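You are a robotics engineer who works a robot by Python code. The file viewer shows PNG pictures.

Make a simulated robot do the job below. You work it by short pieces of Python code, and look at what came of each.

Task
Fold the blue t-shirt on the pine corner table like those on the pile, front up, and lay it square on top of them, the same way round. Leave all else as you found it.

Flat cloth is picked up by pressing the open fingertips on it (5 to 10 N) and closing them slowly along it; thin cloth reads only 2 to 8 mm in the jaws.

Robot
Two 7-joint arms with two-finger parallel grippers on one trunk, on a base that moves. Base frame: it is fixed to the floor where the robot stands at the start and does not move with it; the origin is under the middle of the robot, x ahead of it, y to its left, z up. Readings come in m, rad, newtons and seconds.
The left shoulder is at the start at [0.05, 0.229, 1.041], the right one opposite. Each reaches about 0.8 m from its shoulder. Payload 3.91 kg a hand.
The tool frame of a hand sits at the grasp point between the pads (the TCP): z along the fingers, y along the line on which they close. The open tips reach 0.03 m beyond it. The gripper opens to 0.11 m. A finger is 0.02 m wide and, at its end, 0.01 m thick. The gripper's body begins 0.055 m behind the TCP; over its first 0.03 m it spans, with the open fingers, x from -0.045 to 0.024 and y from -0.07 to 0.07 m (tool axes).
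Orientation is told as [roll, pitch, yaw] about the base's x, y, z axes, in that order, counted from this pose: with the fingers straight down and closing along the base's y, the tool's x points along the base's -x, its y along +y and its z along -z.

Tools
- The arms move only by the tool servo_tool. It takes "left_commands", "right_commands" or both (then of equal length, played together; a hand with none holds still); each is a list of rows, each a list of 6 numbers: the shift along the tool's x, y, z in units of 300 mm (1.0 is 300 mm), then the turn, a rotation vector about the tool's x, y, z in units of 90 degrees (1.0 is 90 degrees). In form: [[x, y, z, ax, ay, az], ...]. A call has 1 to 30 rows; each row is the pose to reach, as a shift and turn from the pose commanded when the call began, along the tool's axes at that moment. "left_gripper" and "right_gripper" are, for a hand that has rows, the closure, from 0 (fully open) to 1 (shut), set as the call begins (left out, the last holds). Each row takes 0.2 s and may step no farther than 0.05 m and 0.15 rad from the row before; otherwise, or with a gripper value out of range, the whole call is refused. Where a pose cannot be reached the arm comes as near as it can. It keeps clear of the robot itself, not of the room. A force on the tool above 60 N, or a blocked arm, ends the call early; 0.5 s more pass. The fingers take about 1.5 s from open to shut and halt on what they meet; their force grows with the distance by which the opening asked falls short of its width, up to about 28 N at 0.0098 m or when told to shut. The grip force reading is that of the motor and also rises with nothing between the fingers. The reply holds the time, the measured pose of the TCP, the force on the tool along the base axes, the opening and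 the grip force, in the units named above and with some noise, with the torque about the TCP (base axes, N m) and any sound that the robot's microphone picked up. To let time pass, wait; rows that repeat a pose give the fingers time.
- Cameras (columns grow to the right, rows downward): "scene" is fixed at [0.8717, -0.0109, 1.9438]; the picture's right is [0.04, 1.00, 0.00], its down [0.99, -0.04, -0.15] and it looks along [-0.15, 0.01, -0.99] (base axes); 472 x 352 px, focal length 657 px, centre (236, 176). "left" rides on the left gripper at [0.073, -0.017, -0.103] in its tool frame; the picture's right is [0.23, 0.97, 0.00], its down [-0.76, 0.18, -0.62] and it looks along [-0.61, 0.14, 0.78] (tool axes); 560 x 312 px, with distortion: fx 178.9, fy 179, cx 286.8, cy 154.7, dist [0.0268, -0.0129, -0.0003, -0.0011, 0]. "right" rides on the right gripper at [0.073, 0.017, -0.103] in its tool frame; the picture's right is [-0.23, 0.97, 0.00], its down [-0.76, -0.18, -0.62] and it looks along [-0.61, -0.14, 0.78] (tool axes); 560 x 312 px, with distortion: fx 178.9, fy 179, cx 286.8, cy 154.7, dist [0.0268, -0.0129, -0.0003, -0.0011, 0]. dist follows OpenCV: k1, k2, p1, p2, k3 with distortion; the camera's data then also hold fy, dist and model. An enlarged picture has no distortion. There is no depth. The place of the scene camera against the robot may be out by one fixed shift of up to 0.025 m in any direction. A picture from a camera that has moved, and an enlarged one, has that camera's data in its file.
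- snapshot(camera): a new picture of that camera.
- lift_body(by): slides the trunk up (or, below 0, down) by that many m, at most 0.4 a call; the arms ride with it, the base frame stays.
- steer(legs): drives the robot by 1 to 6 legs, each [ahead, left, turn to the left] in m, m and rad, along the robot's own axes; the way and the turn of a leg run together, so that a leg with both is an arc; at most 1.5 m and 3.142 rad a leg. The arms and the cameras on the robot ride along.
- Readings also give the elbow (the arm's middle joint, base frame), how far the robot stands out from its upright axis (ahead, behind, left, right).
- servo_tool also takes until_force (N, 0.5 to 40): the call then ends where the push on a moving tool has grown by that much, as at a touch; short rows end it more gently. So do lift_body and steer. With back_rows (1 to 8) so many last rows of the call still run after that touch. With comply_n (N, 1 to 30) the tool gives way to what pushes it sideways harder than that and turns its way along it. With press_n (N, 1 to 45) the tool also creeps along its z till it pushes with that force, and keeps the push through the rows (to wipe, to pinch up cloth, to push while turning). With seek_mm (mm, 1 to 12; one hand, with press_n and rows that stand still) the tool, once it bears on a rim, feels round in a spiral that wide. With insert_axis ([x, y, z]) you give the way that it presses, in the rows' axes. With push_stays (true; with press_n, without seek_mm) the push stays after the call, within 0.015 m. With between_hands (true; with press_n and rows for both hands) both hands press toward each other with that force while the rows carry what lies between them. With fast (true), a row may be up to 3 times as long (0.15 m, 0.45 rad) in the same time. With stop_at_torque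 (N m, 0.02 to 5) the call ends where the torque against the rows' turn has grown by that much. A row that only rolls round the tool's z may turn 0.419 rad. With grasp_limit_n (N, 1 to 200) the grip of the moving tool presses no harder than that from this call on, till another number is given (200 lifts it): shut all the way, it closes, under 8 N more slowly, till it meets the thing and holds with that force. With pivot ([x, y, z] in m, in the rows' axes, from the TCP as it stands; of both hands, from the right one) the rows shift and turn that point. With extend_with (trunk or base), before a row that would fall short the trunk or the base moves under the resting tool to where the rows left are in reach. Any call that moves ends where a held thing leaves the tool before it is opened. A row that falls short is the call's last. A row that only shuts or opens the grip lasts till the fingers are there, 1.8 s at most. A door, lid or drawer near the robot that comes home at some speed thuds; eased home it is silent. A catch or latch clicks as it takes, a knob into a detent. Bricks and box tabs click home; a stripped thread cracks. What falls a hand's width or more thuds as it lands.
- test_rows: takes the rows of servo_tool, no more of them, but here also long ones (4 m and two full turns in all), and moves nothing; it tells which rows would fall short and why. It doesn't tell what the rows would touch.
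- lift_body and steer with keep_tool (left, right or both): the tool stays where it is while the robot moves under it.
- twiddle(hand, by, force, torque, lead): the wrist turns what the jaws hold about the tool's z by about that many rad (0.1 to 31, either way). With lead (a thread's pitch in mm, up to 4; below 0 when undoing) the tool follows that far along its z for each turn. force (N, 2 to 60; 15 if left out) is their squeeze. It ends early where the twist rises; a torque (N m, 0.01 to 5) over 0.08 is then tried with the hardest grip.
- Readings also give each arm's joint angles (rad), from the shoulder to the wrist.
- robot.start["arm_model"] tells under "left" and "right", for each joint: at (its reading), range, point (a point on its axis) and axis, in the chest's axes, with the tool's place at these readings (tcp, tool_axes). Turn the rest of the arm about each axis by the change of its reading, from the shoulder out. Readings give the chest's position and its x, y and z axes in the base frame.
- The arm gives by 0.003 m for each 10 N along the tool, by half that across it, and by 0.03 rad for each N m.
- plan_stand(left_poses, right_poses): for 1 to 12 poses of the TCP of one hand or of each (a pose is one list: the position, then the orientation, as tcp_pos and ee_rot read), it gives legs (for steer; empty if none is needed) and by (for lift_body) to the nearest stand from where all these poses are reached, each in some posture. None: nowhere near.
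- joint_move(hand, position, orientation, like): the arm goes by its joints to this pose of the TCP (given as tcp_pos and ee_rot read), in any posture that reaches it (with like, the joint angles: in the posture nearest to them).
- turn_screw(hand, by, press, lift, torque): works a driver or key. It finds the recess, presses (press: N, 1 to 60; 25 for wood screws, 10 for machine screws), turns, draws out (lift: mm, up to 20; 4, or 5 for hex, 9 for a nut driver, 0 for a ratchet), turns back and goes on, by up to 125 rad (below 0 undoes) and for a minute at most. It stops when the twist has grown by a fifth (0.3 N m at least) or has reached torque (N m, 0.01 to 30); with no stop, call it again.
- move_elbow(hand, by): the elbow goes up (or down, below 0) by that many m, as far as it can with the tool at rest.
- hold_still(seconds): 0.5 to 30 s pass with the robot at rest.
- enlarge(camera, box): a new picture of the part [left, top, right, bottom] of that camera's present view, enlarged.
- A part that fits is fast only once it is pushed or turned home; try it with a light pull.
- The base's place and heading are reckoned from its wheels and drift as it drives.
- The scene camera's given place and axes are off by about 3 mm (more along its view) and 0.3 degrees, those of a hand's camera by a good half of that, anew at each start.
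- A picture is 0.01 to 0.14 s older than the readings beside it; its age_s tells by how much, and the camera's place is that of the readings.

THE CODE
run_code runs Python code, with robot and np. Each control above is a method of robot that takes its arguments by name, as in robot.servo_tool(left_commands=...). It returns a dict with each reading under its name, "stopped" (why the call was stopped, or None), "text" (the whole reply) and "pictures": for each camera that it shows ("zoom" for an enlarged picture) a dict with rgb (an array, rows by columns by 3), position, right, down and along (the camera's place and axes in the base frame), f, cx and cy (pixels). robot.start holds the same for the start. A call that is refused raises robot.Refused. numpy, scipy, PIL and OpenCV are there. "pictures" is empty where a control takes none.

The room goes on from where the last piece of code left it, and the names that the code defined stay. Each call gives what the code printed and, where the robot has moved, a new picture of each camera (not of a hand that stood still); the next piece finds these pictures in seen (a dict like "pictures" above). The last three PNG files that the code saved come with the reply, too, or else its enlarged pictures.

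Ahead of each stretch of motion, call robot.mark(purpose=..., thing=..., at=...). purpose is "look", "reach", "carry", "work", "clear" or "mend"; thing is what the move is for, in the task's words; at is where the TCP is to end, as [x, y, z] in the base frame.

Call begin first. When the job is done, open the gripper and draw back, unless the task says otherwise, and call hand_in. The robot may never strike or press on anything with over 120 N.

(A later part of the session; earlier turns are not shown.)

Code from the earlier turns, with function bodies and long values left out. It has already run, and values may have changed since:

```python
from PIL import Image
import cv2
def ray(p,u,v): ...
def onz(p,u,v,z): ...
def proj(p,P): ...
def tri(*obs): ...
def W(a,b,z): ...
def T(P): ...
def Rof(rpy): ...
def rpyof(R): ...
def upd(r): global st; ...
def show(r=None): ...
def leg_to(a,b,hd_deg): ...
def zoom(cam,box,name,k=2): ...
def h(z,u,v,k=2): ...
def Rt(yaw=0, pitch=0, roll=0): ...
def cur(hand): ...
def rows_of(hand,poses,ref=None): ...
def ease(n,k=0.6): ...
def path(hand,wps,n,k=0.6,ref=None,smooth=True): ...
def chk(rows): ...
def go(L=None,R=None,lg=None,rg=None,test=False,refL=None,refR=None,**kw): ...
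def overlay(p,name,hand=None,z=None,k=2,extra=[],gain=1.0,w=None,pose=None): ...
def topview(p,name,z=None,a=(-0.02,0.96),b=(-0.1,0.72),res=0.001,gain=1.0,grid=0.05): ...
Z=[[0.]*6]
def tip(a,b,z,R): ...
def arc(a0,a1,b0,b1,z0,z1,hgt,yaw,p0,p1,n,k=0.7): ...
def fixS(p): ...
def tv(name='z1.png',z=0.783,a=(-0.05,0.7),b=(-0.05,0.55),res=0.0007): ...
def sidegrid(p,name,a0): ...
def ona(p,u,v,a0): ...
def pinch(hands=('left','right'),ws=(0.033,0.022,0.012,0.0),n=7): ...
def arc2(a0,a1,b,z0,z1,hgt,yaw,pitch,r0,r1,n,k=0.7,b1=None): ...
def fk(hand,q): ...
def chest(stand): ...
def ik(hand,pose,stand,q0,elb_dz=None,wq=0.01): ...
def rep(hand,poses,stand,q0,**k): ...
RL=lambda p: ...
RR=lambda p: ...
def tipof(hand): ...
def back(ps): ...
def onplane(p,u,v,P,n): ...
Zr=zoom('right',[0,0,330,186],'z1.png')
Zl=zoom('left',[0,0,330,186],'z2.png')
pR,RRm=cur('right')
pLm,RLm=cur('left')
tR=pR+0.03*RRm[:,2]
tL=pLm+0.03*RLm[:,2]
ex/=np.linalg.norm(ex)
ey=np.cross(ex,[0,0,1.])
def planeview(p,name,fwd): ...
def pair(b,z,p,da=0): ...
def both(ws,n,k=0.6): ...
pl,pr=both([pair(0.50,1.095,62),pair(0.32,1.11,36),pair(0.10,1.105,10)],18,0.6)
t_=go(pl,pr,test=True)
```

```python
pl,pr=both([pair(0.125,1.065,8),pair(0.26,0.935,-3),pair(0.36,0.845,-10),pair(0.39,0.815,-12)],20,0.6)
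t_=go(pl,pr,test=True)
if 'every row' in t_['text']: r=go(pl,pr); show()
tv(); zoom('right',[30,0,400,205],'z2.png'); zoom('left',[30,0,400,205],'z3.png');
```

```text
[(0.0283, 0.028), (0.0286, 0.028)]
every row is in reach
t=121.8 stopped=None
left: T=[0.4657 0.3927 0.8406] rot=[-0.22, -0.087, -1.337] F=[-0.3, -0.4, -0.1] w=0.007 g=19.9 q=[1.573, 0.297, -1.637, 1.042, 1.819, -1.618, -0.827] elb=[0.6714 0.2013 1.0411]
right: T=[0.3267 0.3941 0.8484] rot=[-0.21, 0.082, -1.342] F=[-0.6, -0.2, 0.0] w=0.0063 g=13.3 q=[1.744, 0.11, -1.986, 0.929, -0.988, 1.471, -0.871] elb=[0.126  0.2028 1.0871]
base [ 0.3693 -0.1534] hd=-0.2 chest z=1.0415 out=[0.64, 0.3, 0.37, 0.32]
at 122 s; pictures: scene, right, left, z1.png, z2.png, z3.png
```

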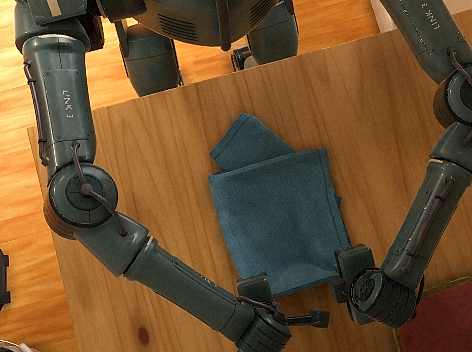

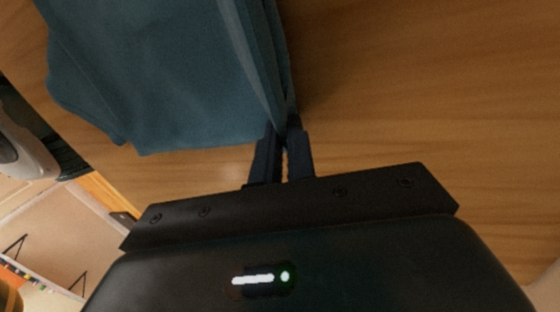

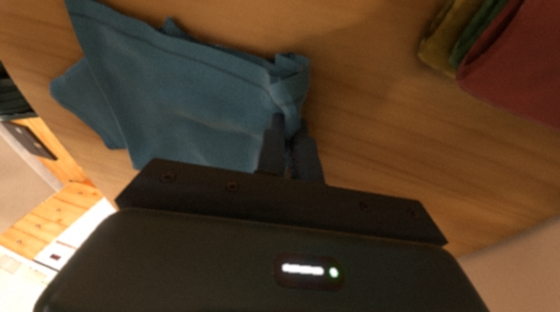

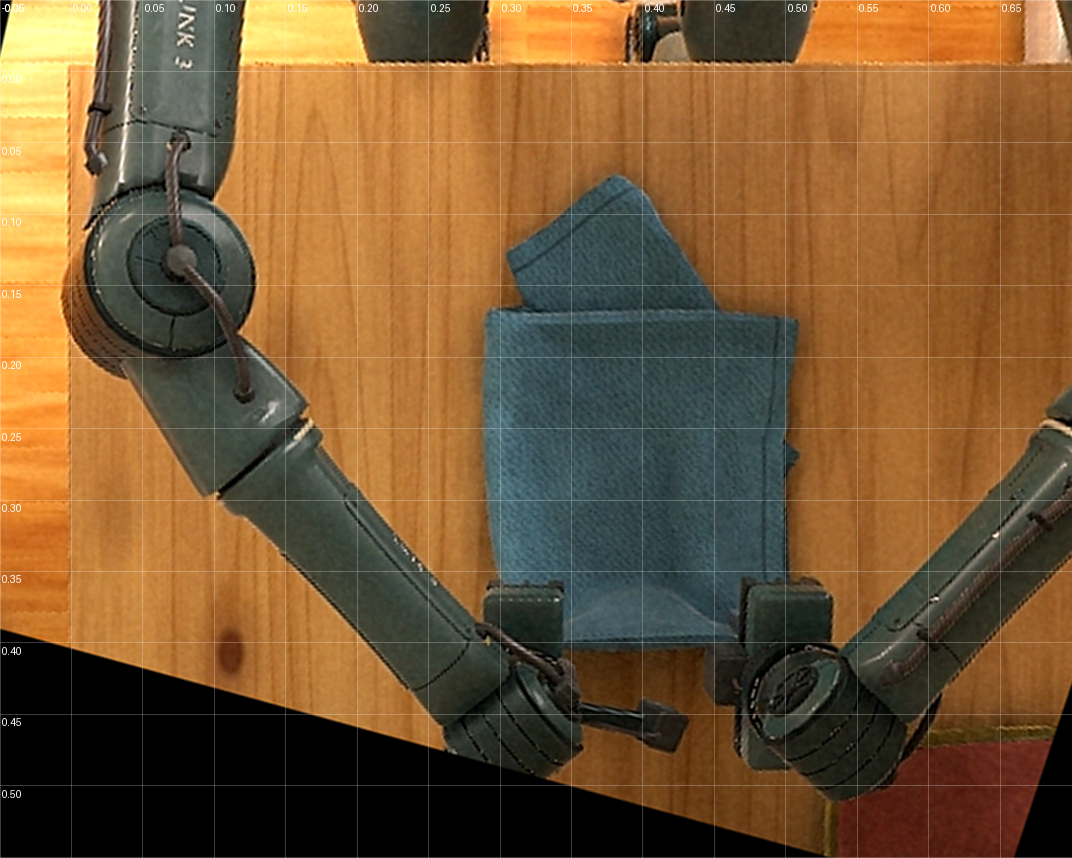

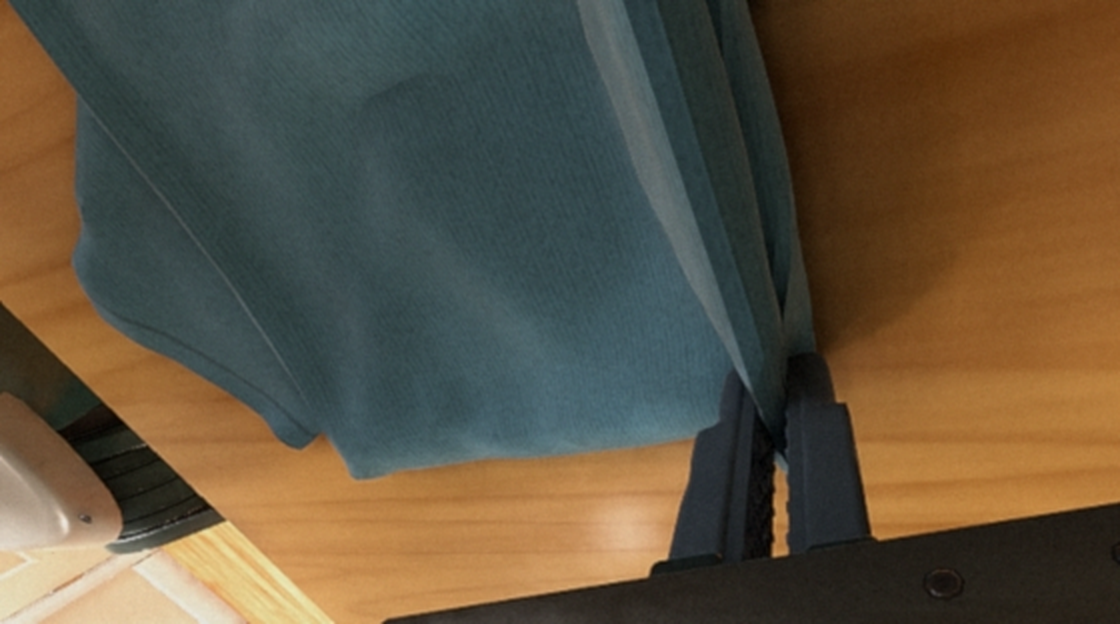

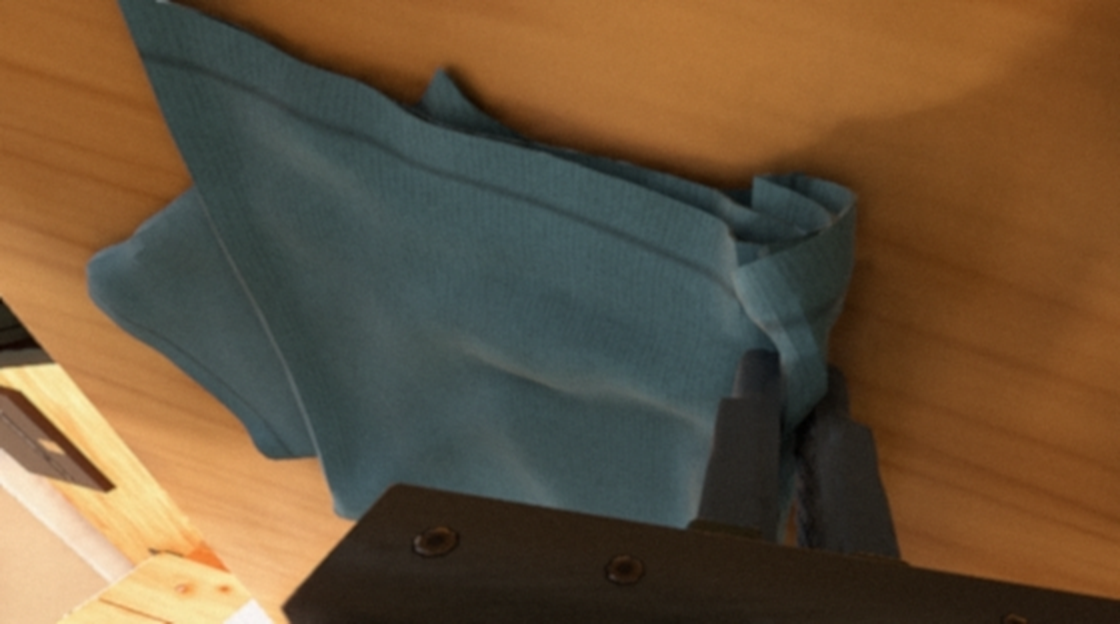

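```python
pl,pr=both([pair(0.398,0.797,-14)],3)
r=go(pl,pr)
r=go([cur('left')],[cur('right')],lg=0.026,rg=0.026)
pl,pr=both([pair(0.418,0.800,-5),pair(0.440,0.806,4),pair(0.435,0.85,6)],7,0.3)
t_=go(pl,pr,test=True)
if 'every row' in t_['text']: r=go(pl,pr); show()
tv(); zoom('right',[30,0,400,205],'z2.png'); zoom('left',[30,0,400,205],'z3.png');
```

```text
[(0.0232, 0.075), (0.023, 0.074)]
every row is in reach
t=125.8 stopped=None
left: T=[0.4659 0.4315 0.8795] rot=[0.107, -0.089, -1.346] F=[-0.1, 0.1, -0.5] w=0.0259 g=0.0 q=[1.662, 0.363, -1.644, 1.194, 1.646, -1.428, -0.735] elb=[0.6915 0.1948 1.068 ]
right: T=[0.3273 0.43   0.8849] rot=[0.103, 0.084, -1.342] F=[0.4, -0.3, -0.3] w=0.0263 g=0.0 q=[1.862, 0.168, -2.007, 1.096, -1.15, 1.246, -0.745] elb=[0.1082 0.1946 1.123 ]
base [ 0.3693 -0.1534] hd=-0.2 chest z=1.0421 out=[0.64, 0.3, 0.39, 0.34]
at 126 s; pictures: scene, right, left, z1.png, z2.png, z3.png
```

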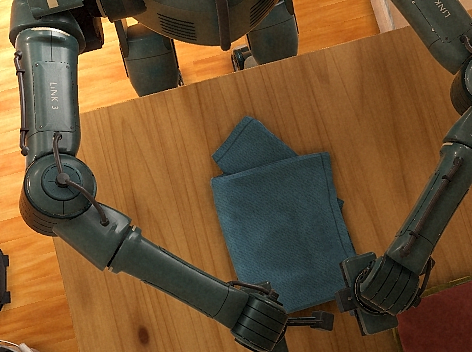

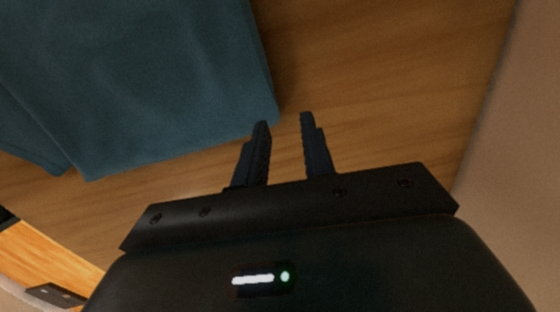

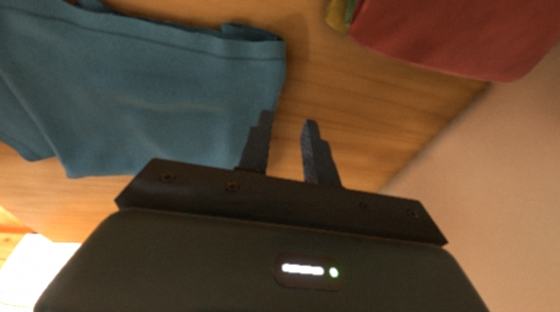

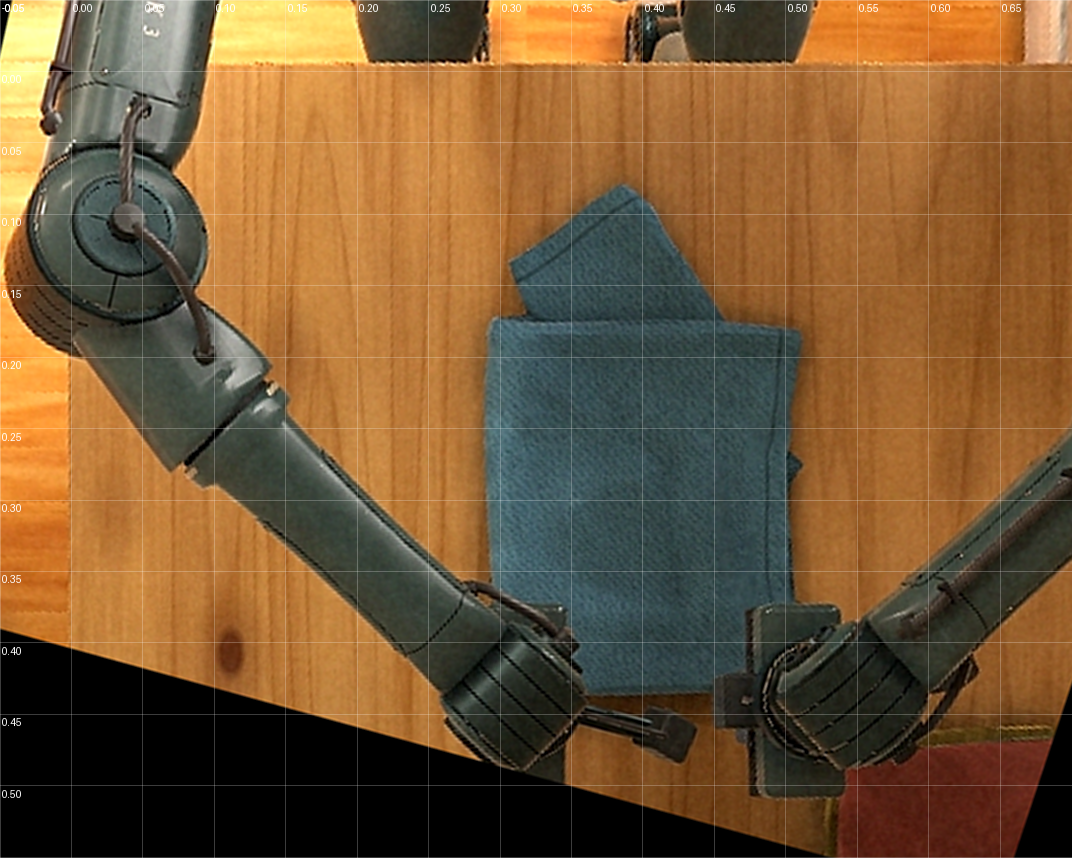

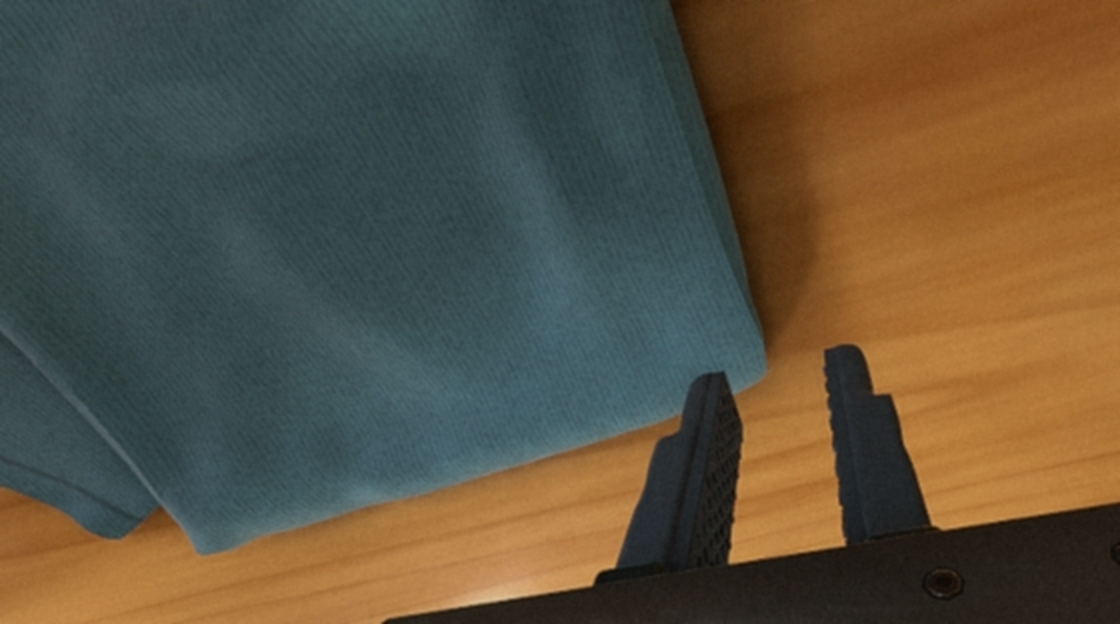

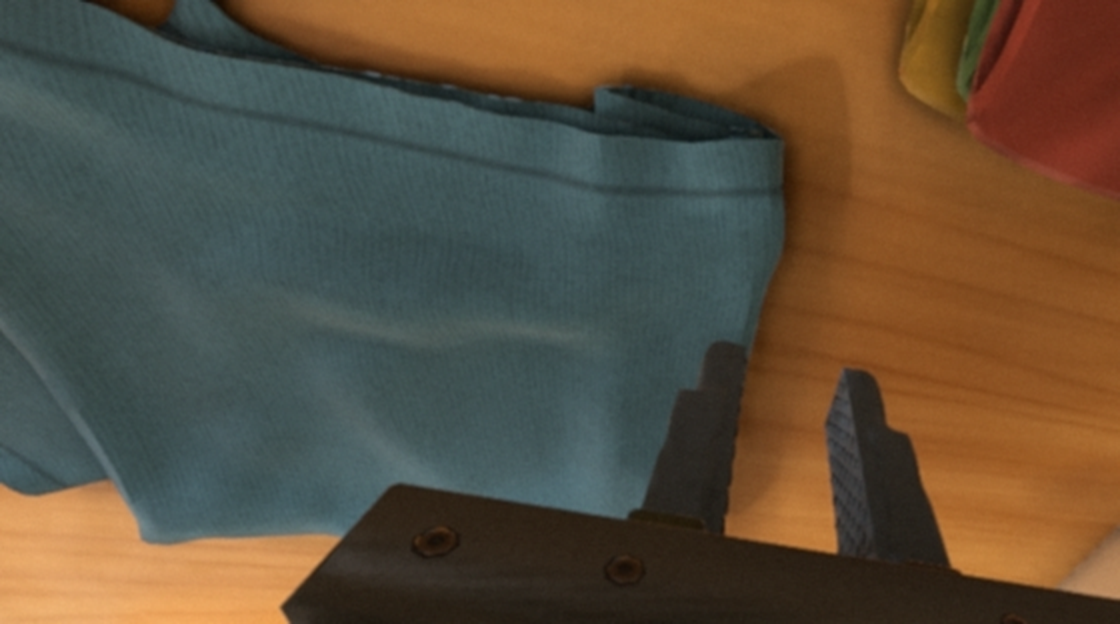

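```python
Zl=zoom('left',[190,5,320,95],'z1.png'); 
topview(Zl,'z2.png',z=0.79,a=(0.42,0.56),b=(0.33,0.47),res=0.0002,gain=1.5,grid=0.01)
Zs=fixS(zoom('scene',[290,130,380,280],'z3.png'))
print('near corner',T(onz(fixS(seen['scene']),331,152,0.785)),'collar tip',T(onz(fixS(seen['scene']),343.5,201,0.777)))
```

```text
near corner [0.515  0.1845 0.785 ] collar tip [0.5127 0.2746 0.777 ]
at 126 s; pictures: z1.png, z2.png, z3.png
```

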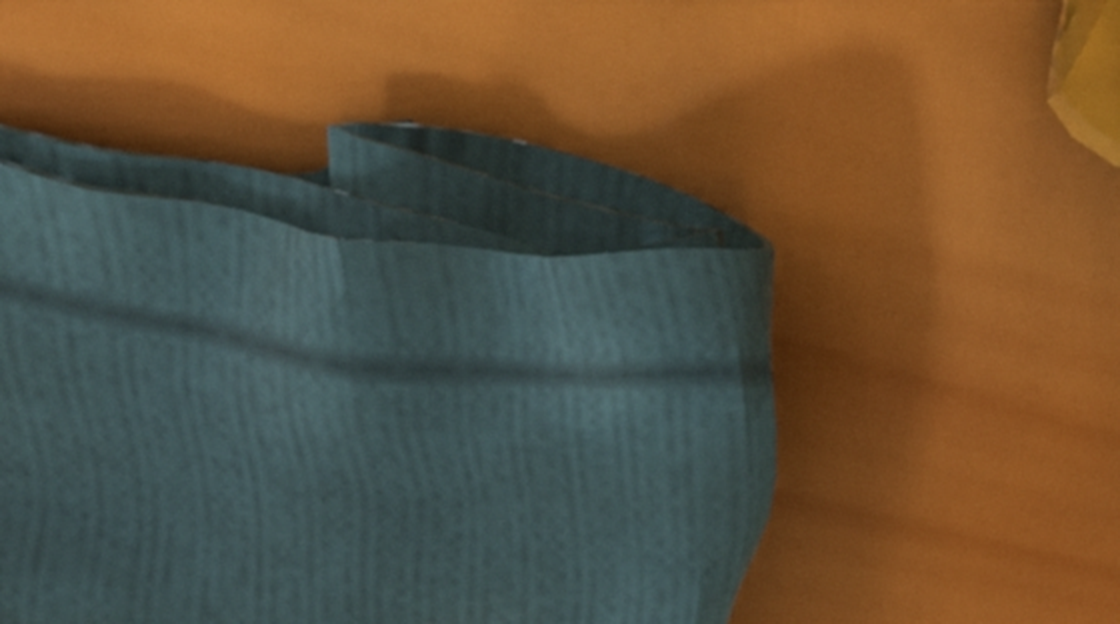

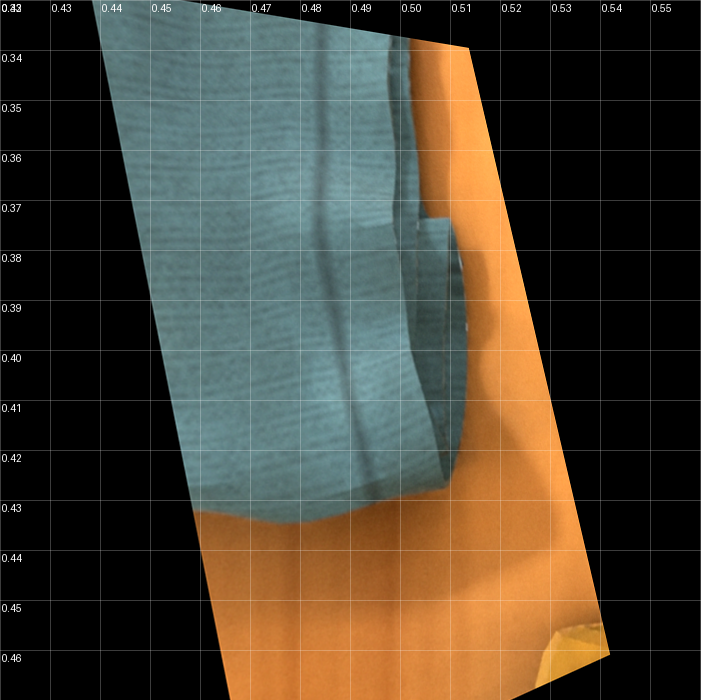

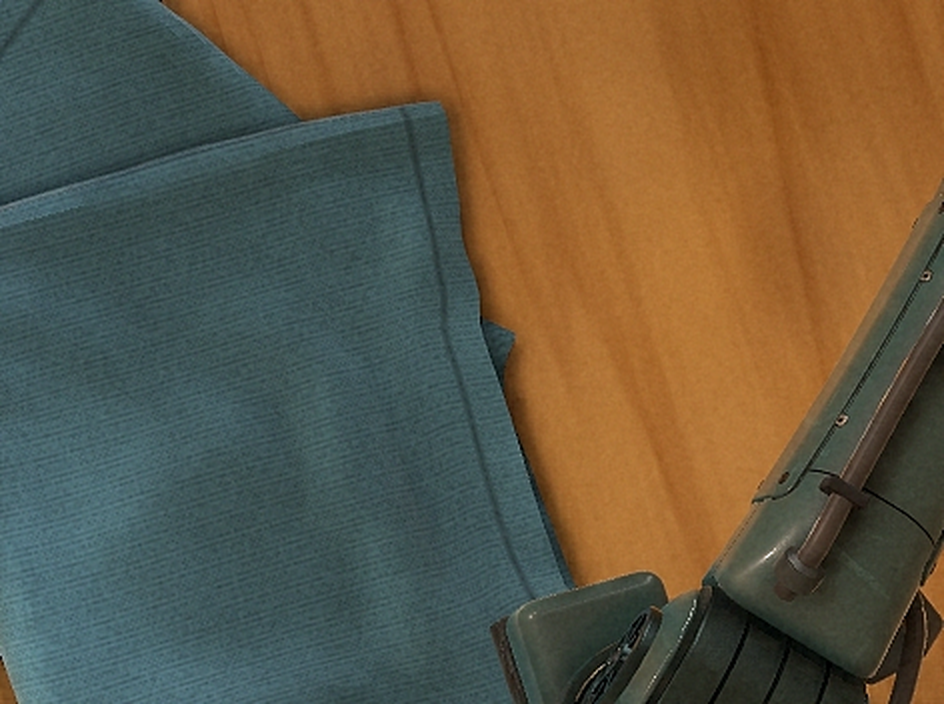

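```python
robot.mark(purpose='mend',thing='open the cross fold of the blue t-shirt by its hem',at=list(W(0.503,0.42,0.812)))
pl=path('left',[(W(0.495,0.428,0.878),Rt(-140,2,-8)),tip(0.501,0.419,0.818,Rt(-179.9,0,-11))],14,k=0.4)
pr=path('right',[(W(0.385,0.275,0.885),Rt(-45,2,2)),tip(0.488,0.199,0.812,Rt(0,0,0))],14,k=0.4)
t_=go(pl,pr,test=True)
if 'every row' in t_['text']:
    r=go(pl,pr,lg=0.028,rg=0.033); show()
    zr=robot.enlarge(camera='right',box=[180,40,400,170])['pictures']['zoom']; overlay(zr,'z1.png','right',z=0.778)
    zl=robot.enlarge(camera='left',box=[180,40,400,170])['pictures']['zoom']; overlay(zl,'z2.png','left',z=0.782)
```

```text
[(0.0064, 0.137), (0.0262, 0.138)]
every row is in reach
t=129.0 stopped=None
left: T=[0.5061 0.4191 0.8474] rot=[0.187, 0.0, -2.911] F=[-0.3, 0.0, 0.1] w=0.0289 g=0.1 q=[1.559, 0.485, -1.573, 1.211, 1.703, -1.436, -2.419] elb=[0.7274 0.1825 1.0368]
right: T=[0.487  0.1986 0.8434] rot=[0.005, 0.003, 0.227] F=[-0.1, -0.6, -0.1] w=0.0333 g=0.1 q=[1.857, -0.122, -1.862, 1.581, -1.272, 1.248, -1.531] elb=[0.1983 0.191  1.121 ]
base [ 0.3693 -0.1533] hd=-0.2 chest z=1.0405 out=[0.67, 0.3, 0.42, 0.3]
at 129 s; pictures: scene, right, left, z1.png, z2.png
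```

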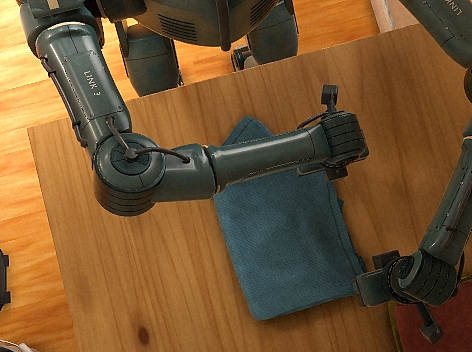

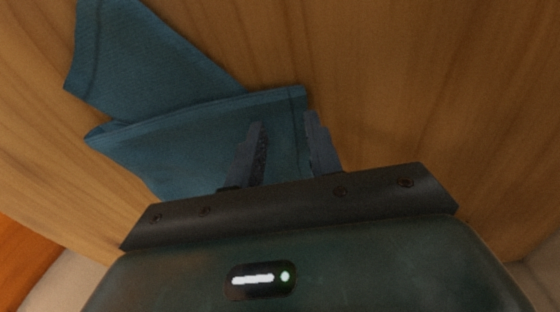

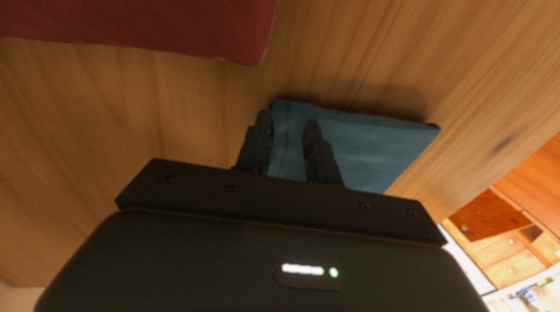

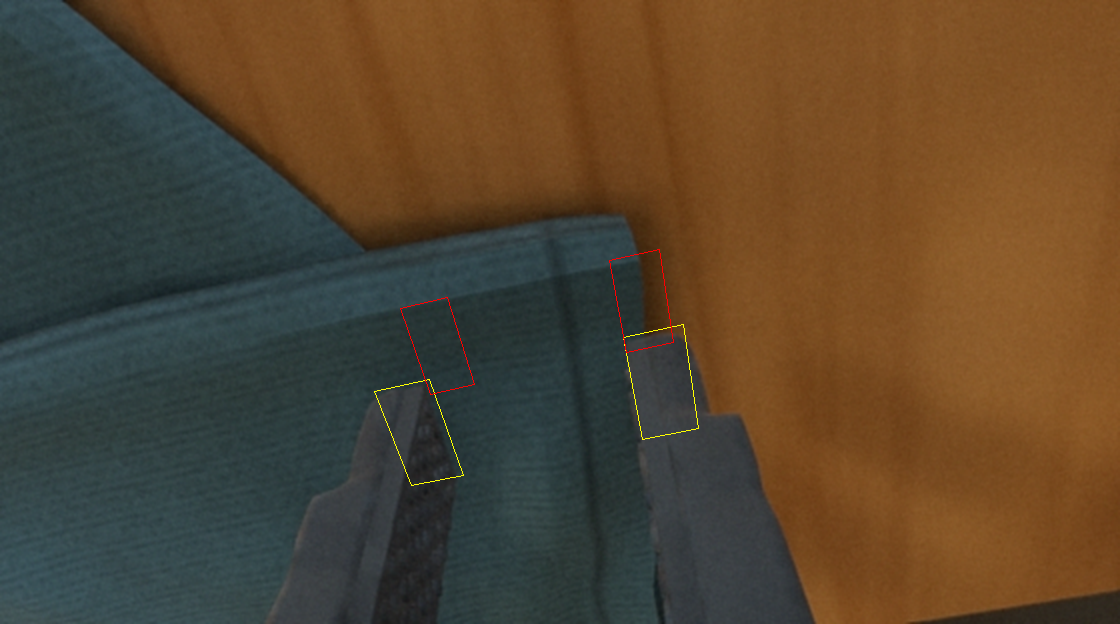

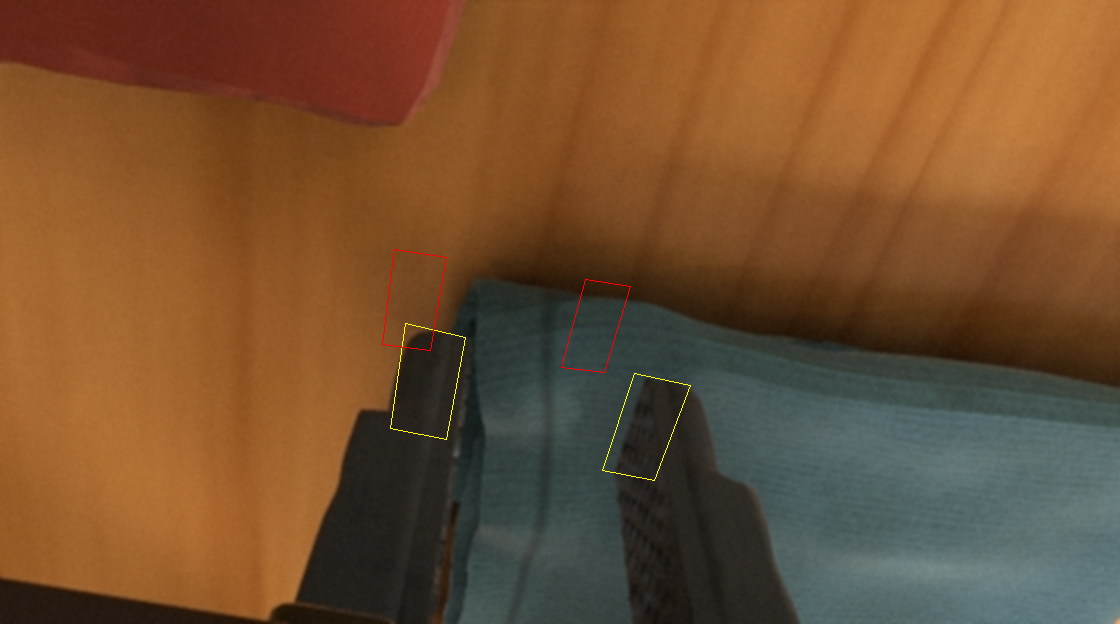

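```python
pl=path('left',[tip(0.500,0.414,0.800,Rt(-179.9,0,-11)),tip(0.500,0.414,0.778,Rt(-179.9,0,-11))],7,k=0)
pr=path('right',[tip(0.486,0.197,0.800,Rt(0)),tip(0.486,0.197,0.782,Rt(0))],7,k=0)
r=go(pl,pr,until_force=3); show()
r=upd(robot.servo_tool(left_commands=Z*4,right_commands=Z*4,press_n=7)); show()
pinch(ws=(0.021,0.013,0.0))
print(tipof('left'),tipof('right'))
pl=path('left',[tip(0.488,0.414,0.832,Rt(-179.9,0,-11))],5)
pr=path('right',[tip(0.476,0.197,0.836,Rt(0,0,-5))],5)
r=go(pl,pr); show()
zoom('right',[150,30,430,185],'z1.png'); zoom('left',[170,50,430,195],'z2.png'); tv('z3.png');
```

```text
t=131.3 stopped=stopped in row 7 (right hand): the force on the tool changed by as much as was asked; the commanded pose now lies on the row's line, as far along as the tool got
left: T=[0.5061 0.414  0.812 ] rot=[0.197, -0.002, -2.908] F=[-0.4, 0.0, 0.7] w=0.0252 g=0.3 q=[1.492, 0.499, -1.576, 1.234, 1.667, -1.375, -2.416] elb=[0.7308 0.1802 1.0179]
right: T=[0.4862 0.1972 0.8158] rot=[-0.005, -0.002, 0.23] F=[0.5, -0.5, 1.7] w=0.0333 g=0.2 q=[1.813, -0.143, -1.908, 1.576, -1.316, 1.213, -1.517] elb=[0.204  0.1933 1.1068]
base [ 0.3693 -0.1533] hd=-0.2 chest z=1.0404 out=[0.67, 0.3, 0.42, 0.3]
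t=132.3 stopped=None
left: T=[0.506  0.4138 0.8115] rot=[0.194, 0.002, -2.908] F=[-0.6, 2.0, 7.0] w=0.0281 g=0.1 q=[1.491, 0.497, -1.576, 1.232, 1.663, -1.375, -2.414] elb=[0.7297 0.1799 1.018 ]
right: T=[0.4862 0.1973 0.8148] rot=[-0.005, -0.004, 0.23] F=[0.8, -0.1, 6.7] w=0.0333 g=0.0 q=[1.812, -0.143, -1.909, 1.574, -1.319, 1.213, -1.517] elb=[0.205  0.1935 1.1071]
base [ 0.3693 -0.1533] hd=-0.2 chest z=1.0406 out=[0.67, 0.3, 0.42, 0.3]
0.021 133.4 None [(0.0218, 2.0, [-1.1, 2.6, 5.7], 0.8106), (0.0192, 1.2, [0.8, -0.7, 6.9], 0.8148)]
0.013 134.1 None [(0.0133, 0.7, [-0.1, 0.8, 5.6], 0.8103), (0.0137, 1.2, [0.3, -2.1, 6.7], 0.815)]
0.0 139.2 None [(0.0037, 8.5, [-0.6, -0.8, 7.3], 0.8109), (0.0033, 11.6, [1.0, -0.5, 6.7], 0.8151)]
[0.4973 0.4141 0.7815] [0.4853 0.1974 0.7851]
t=140.7 stopped=None
left: T=[0.495  0.4143 0.8575] rot=[0.19, -0.004, -2.915] F=[-0.2, 0.0, -0.1] w=0.0037 g=8.2 q=[1.555, 0.471, -1.532, 1.229, 1.688, -1.47, -2.388] elb=[0.7227 0.1836 1.0371]
right: T=[0.4793 0.1977 0.8629] rot=[-0.084, 0.006, 0.229] F=[-0.1, -0.1, -0.1] w=0.0033 g=10.6 q=[1.892, -0.143, -1.838, 1.55, -1.223, 1.363, -1.548] elb=[0.2055 0.1873 1.1319]
base [ 0.3693 -0.1534] hd=-0.2 chest z=1.0405 out=[0.67, 0.3, 0.42, 0.3]
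at 141 s; pictures: scene, right, left, z1.png, z2.png, z3.png
```

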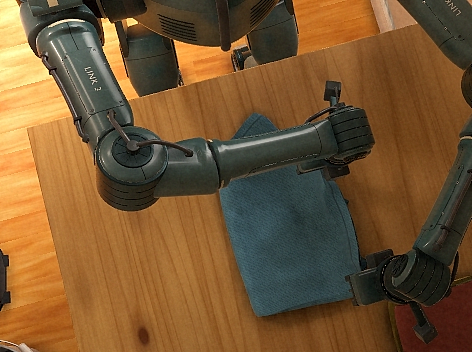

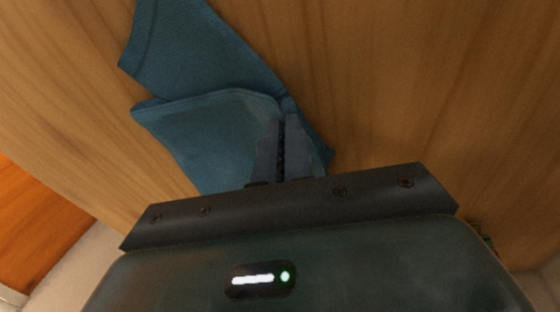

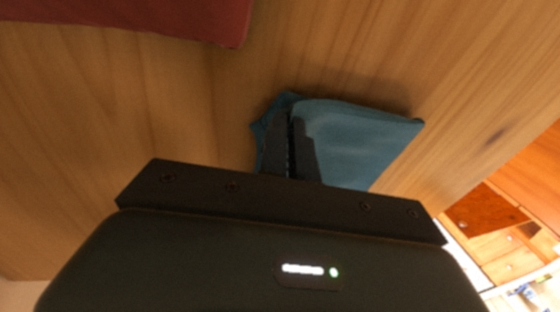

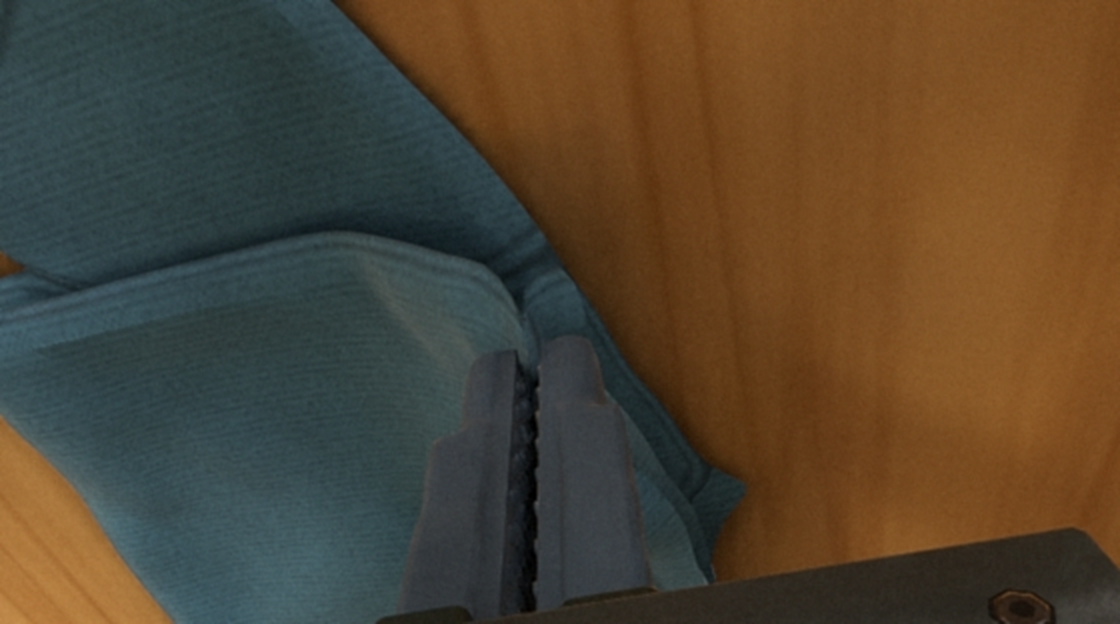

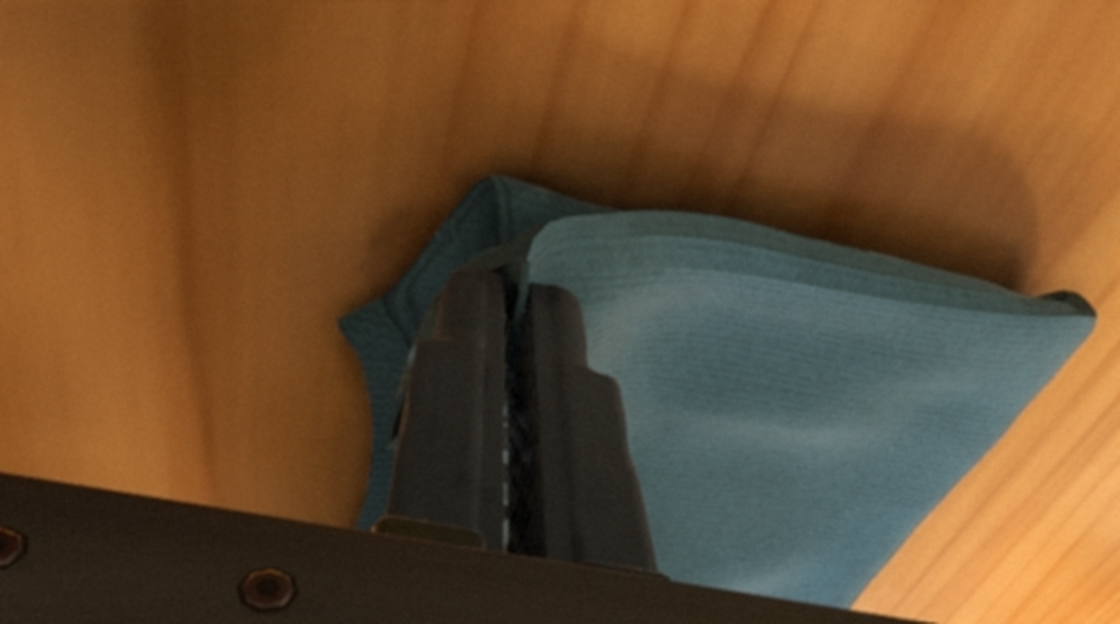

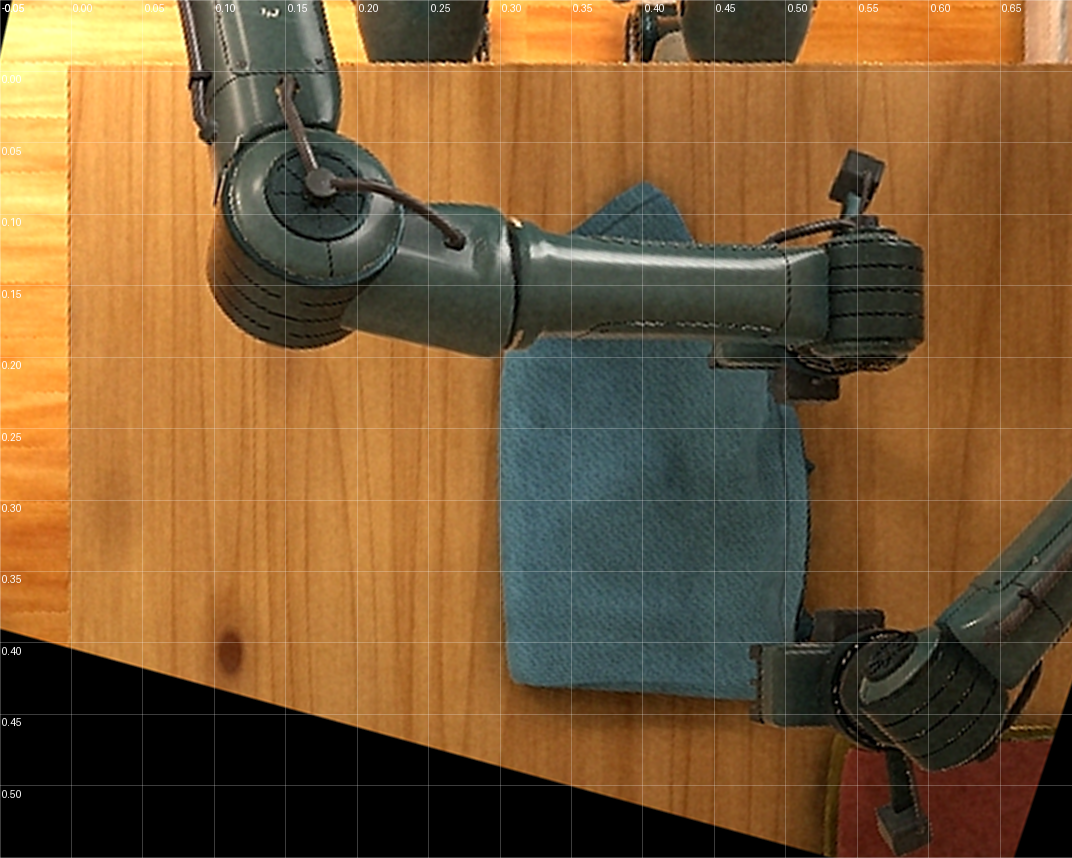

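```python
pl=path('left',[tip(0.462,0.410,0.885,Rt(-179.9,0,-9)),tip(0.422,0.404,0.925,Rt(-179.9,0,-5))],6)
pr=path('right',[tip(0.450,0.193,0.89,Rt(0,0,-6)),tip(0.412,0.187,0.928,Rt(0,0,-4))],6)
r=go(pl,pr); show()
r=upd(robot.steer(legs=[[0.02,-0.225,0]])); show()
pl=path('left',[tip(0.14,0.416,0.865,Rt(-179.9,0,3)),tip(0.095,0.411,0.802,Rt(-179.9,0,10))],8)
pr=path('right',[tip(0.145,0.199,0.868,Rt(0,0,6)),tip(0.105,0.194,0.803,Rt(0,0,18))],8)
t_=go(pl,pr,test=True)
if 'every row' in t_['text']: r=go(pl,pr); show()
tv(); zoom('right',[150,0,560,230],'z2.png'); zoom('left',[0,0,410,230],'z3.png');
```

```text
t=142.2 stopped=None
left: T=[0.4236 0.4038 0.9536] rot=[0.079, 0.002, -2.913] F=[-0.1, 0.2, -0.6] w=0.0037 g=8.6 q=[1.744, 0.241, -1.522, 1.105, 1.73, -1.665, -2.257] elb=[0.6543 0.1995 1.0939]
right: T=[0.4132 0.1865 0.9572] rot=[-0.069, -0.003, 0.228] F=[0.2, -0.3, -0.3] w=0.0033 g=10.9 q=[2.051, 0.108, -1.695, 1.763, -1.112, 1.494, -1.555] elb=[0.1289 0.1725 1.1821]
base [ 0.3693 -0.1534] hd=-0.2 chest z=1.0405 out=[0.66, 0.3, 0.35, 0.3]
t=145.1 stopped=None
left: T=[0.2    0.4221 0.9538] rot=[0.08, 0.003, -2.913] F=[-0.5, 0.0, -0.6] w=0.0037 g=8.3 q=[1.744, 0.243, -1.52, 1.105, 1.73, -1.663, -2.257] elb=[0.4307 0.2173 1.0942]
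right: T=[0.1896 0.2048 0.9567] rot=[-0.071, -0.002, 0.23] F=[0.0, 0.0, -0.5] w=0.0033 g=10.7 q=[2.051, 0.106, -1.695, 1.761, -1.112, 1.494, -1.555] elb=[-0.0955  0.1915  1.1819]
base [ 0.1452 -0.1335] hd=-0.2 chest z=1.0408 out=[0.66, 0.3, 0.35, 0.3]
[(0.0271, 0.042), (0.0258, 0.067)]
every row is in reach
t=147.1 stopped=None
left: T=[0.0899 0.411  0.8323] rot=[-0.175, 0.005, -2.911] F=[-0.4, 0.2, -0.3] w=0.0037 g=8.3 q=[1.573, -0.241, -1.686, 0.675, 1.552, -1.637, -2.224] elb=[0.2817 0.2123 1.0392]
right: T=[0.0958 0.1932 0.831 ] rot=[0.31, 0.002, 0.231] F=[-0.5, -0.4, -0.1] w=0.0033 g=10.6 q=[1.78, 0.641, -1.894, 2.231, -1.55, 1.004, -1.588] elb=[-0.2527  0.1703  1.0881]
base [ 0.145  -0.1334] hd=-0.2 chest z=1.0403 out=[0.65, 0.3, 0.3, 0.47]
at 147 s; pictures: scene, right, left, z1.png, z2.png, z3.png
```

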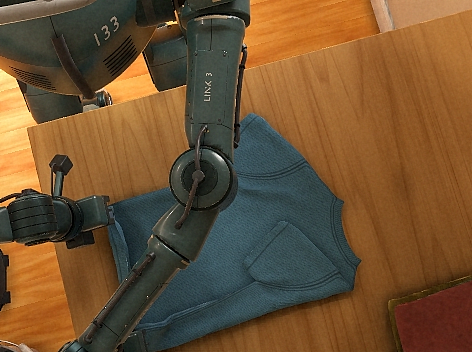

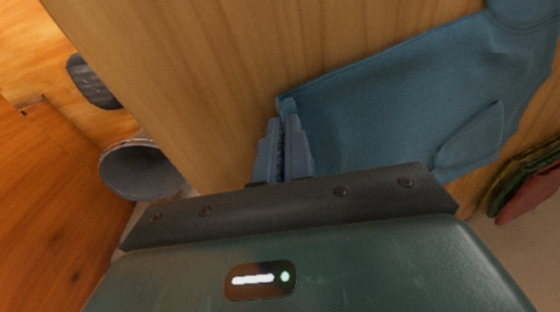

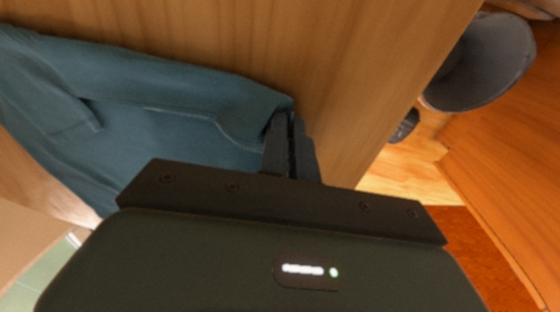

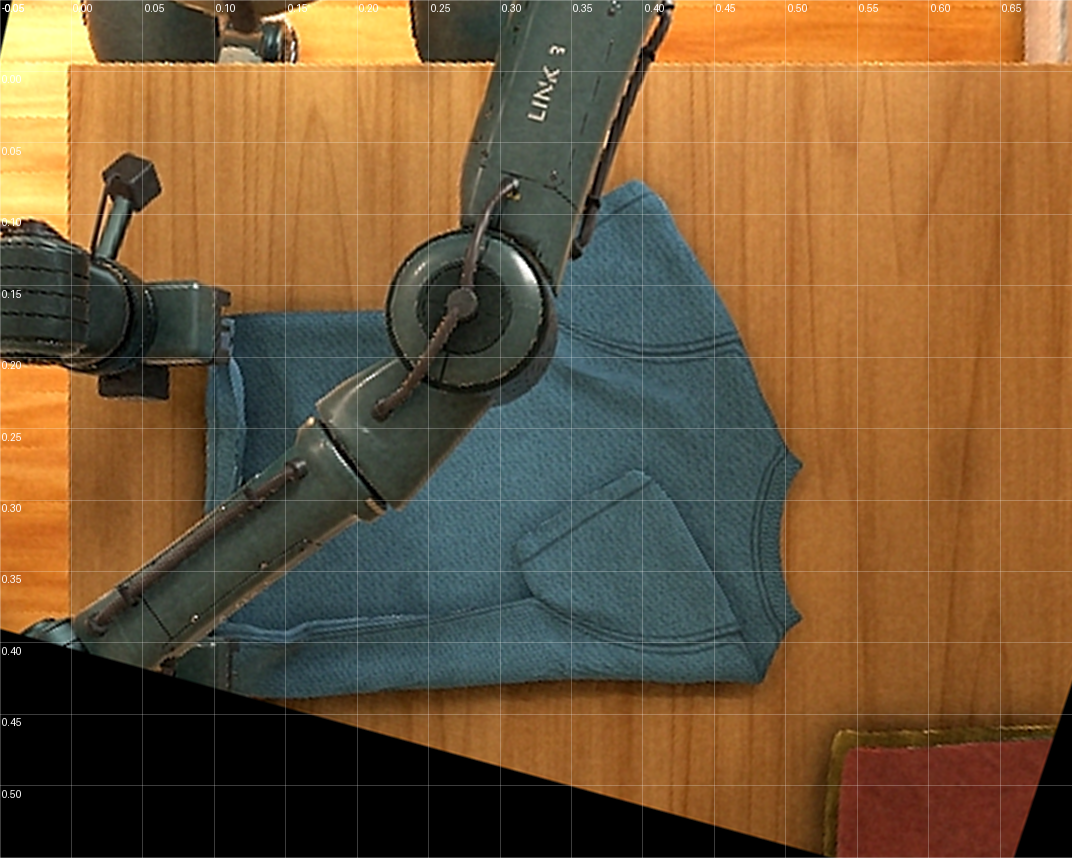

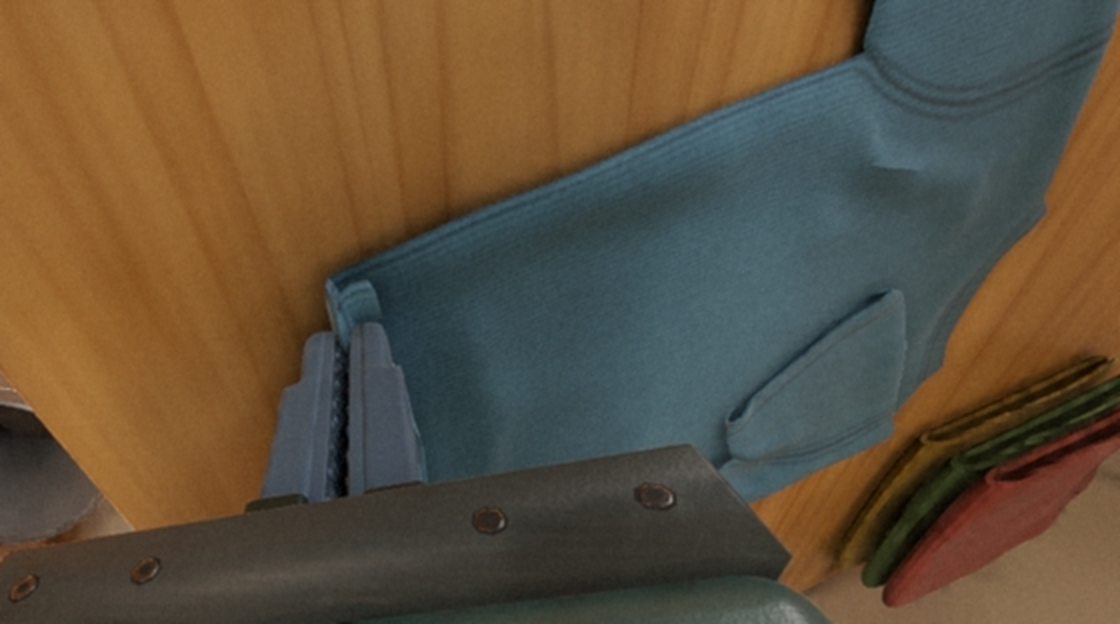

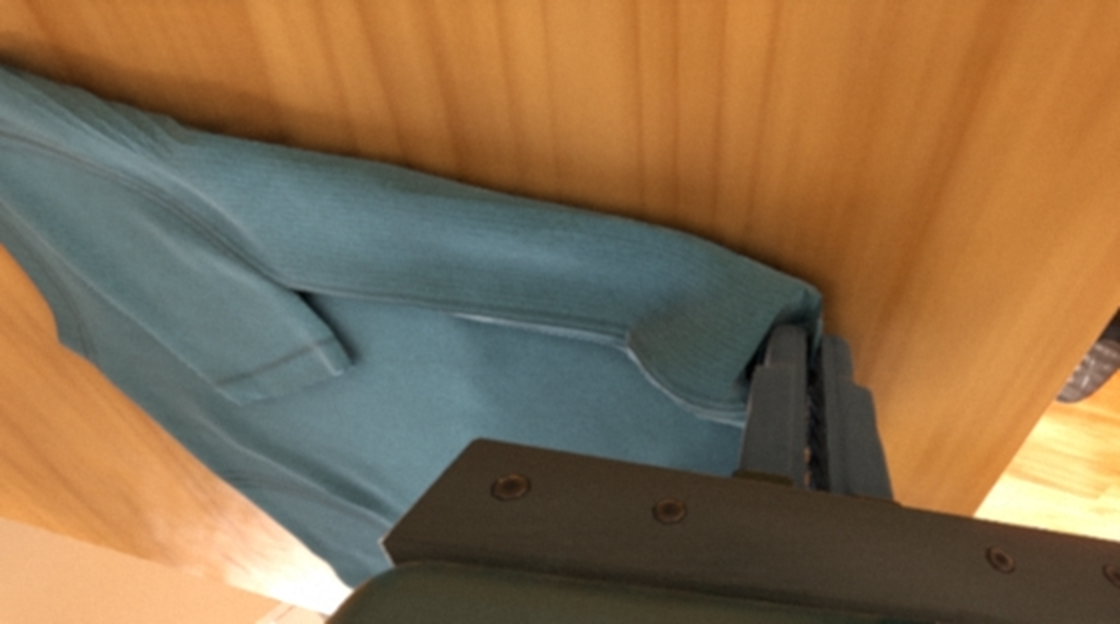

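```python
pl=path('left',[tip(0.088,0.411,0.794,Rt(-179.9,0,8))],2); pr=path('right',[tip(0.099,0.194,0.795,Rt(0,0,16))],2)
r=go(pl,pr)
r=go([cur('left')],[cur('right')],lg=0.02,rg=0.02)
pl=path('left',[tip(0.066,0.411,0.792,Rt(-179.9,0,-2)),tip(0.040,0.411,0.792,Rt(-179.9,0,-9)),tip(0.035,0.405,0.83,Rt(-179.9,0,-12))],8,k=0.3)
pr=path('right',[tip(0.075,0.194,0.792,Rt(0,0,6)),tip(0.042,0.194,0.791,Rt(0,0,0)),tip(0.035,0.194,0.83,Rt(-10,0,0))],8,k=0.3)
t_=go(pl,pr,test=True)
if 'every row' in t_['text']: r=go(pl,pr); show()
zoom('right',[230,0,560,185],'z2.png'); zoom('left',[0,0,330,185],'z3.png');
```

```text
[(0.0193, 0.06), (0.0176, 0.067)]
every row is in reach
t=150.9 stopped=None
left: T=[0.0403 0.4054 0.859 ] rot=[0.206, 0.002, -2.909] F=[-0.2, 0.1, -0.5] w=0.0196 g=0.1 q=[1.56, -0.124, -1.531, 0.853, 1.649, -1.424, -2.166] elb=[0.3174 0.2217 1.0379]
right: T=[0.0357 0.194  0.8603] rot=[-0.002, -0.002, 0.047] F=[0.1, -0.4, 0.3] w=0.0204 g=0.1 q=[1.946, 0.637, -1.925, 2.236, -1.407, 1.295, -1.442] elb=[-0.252   0.1589  1.1289]
base [ 0.145  -0.1334] hd=-0.2 chest z=1.0404 out=[0.64, 0.3, 0.3, 0.47]
at 151 s; pictures: scene, right, left, z2.png, z3.png
```

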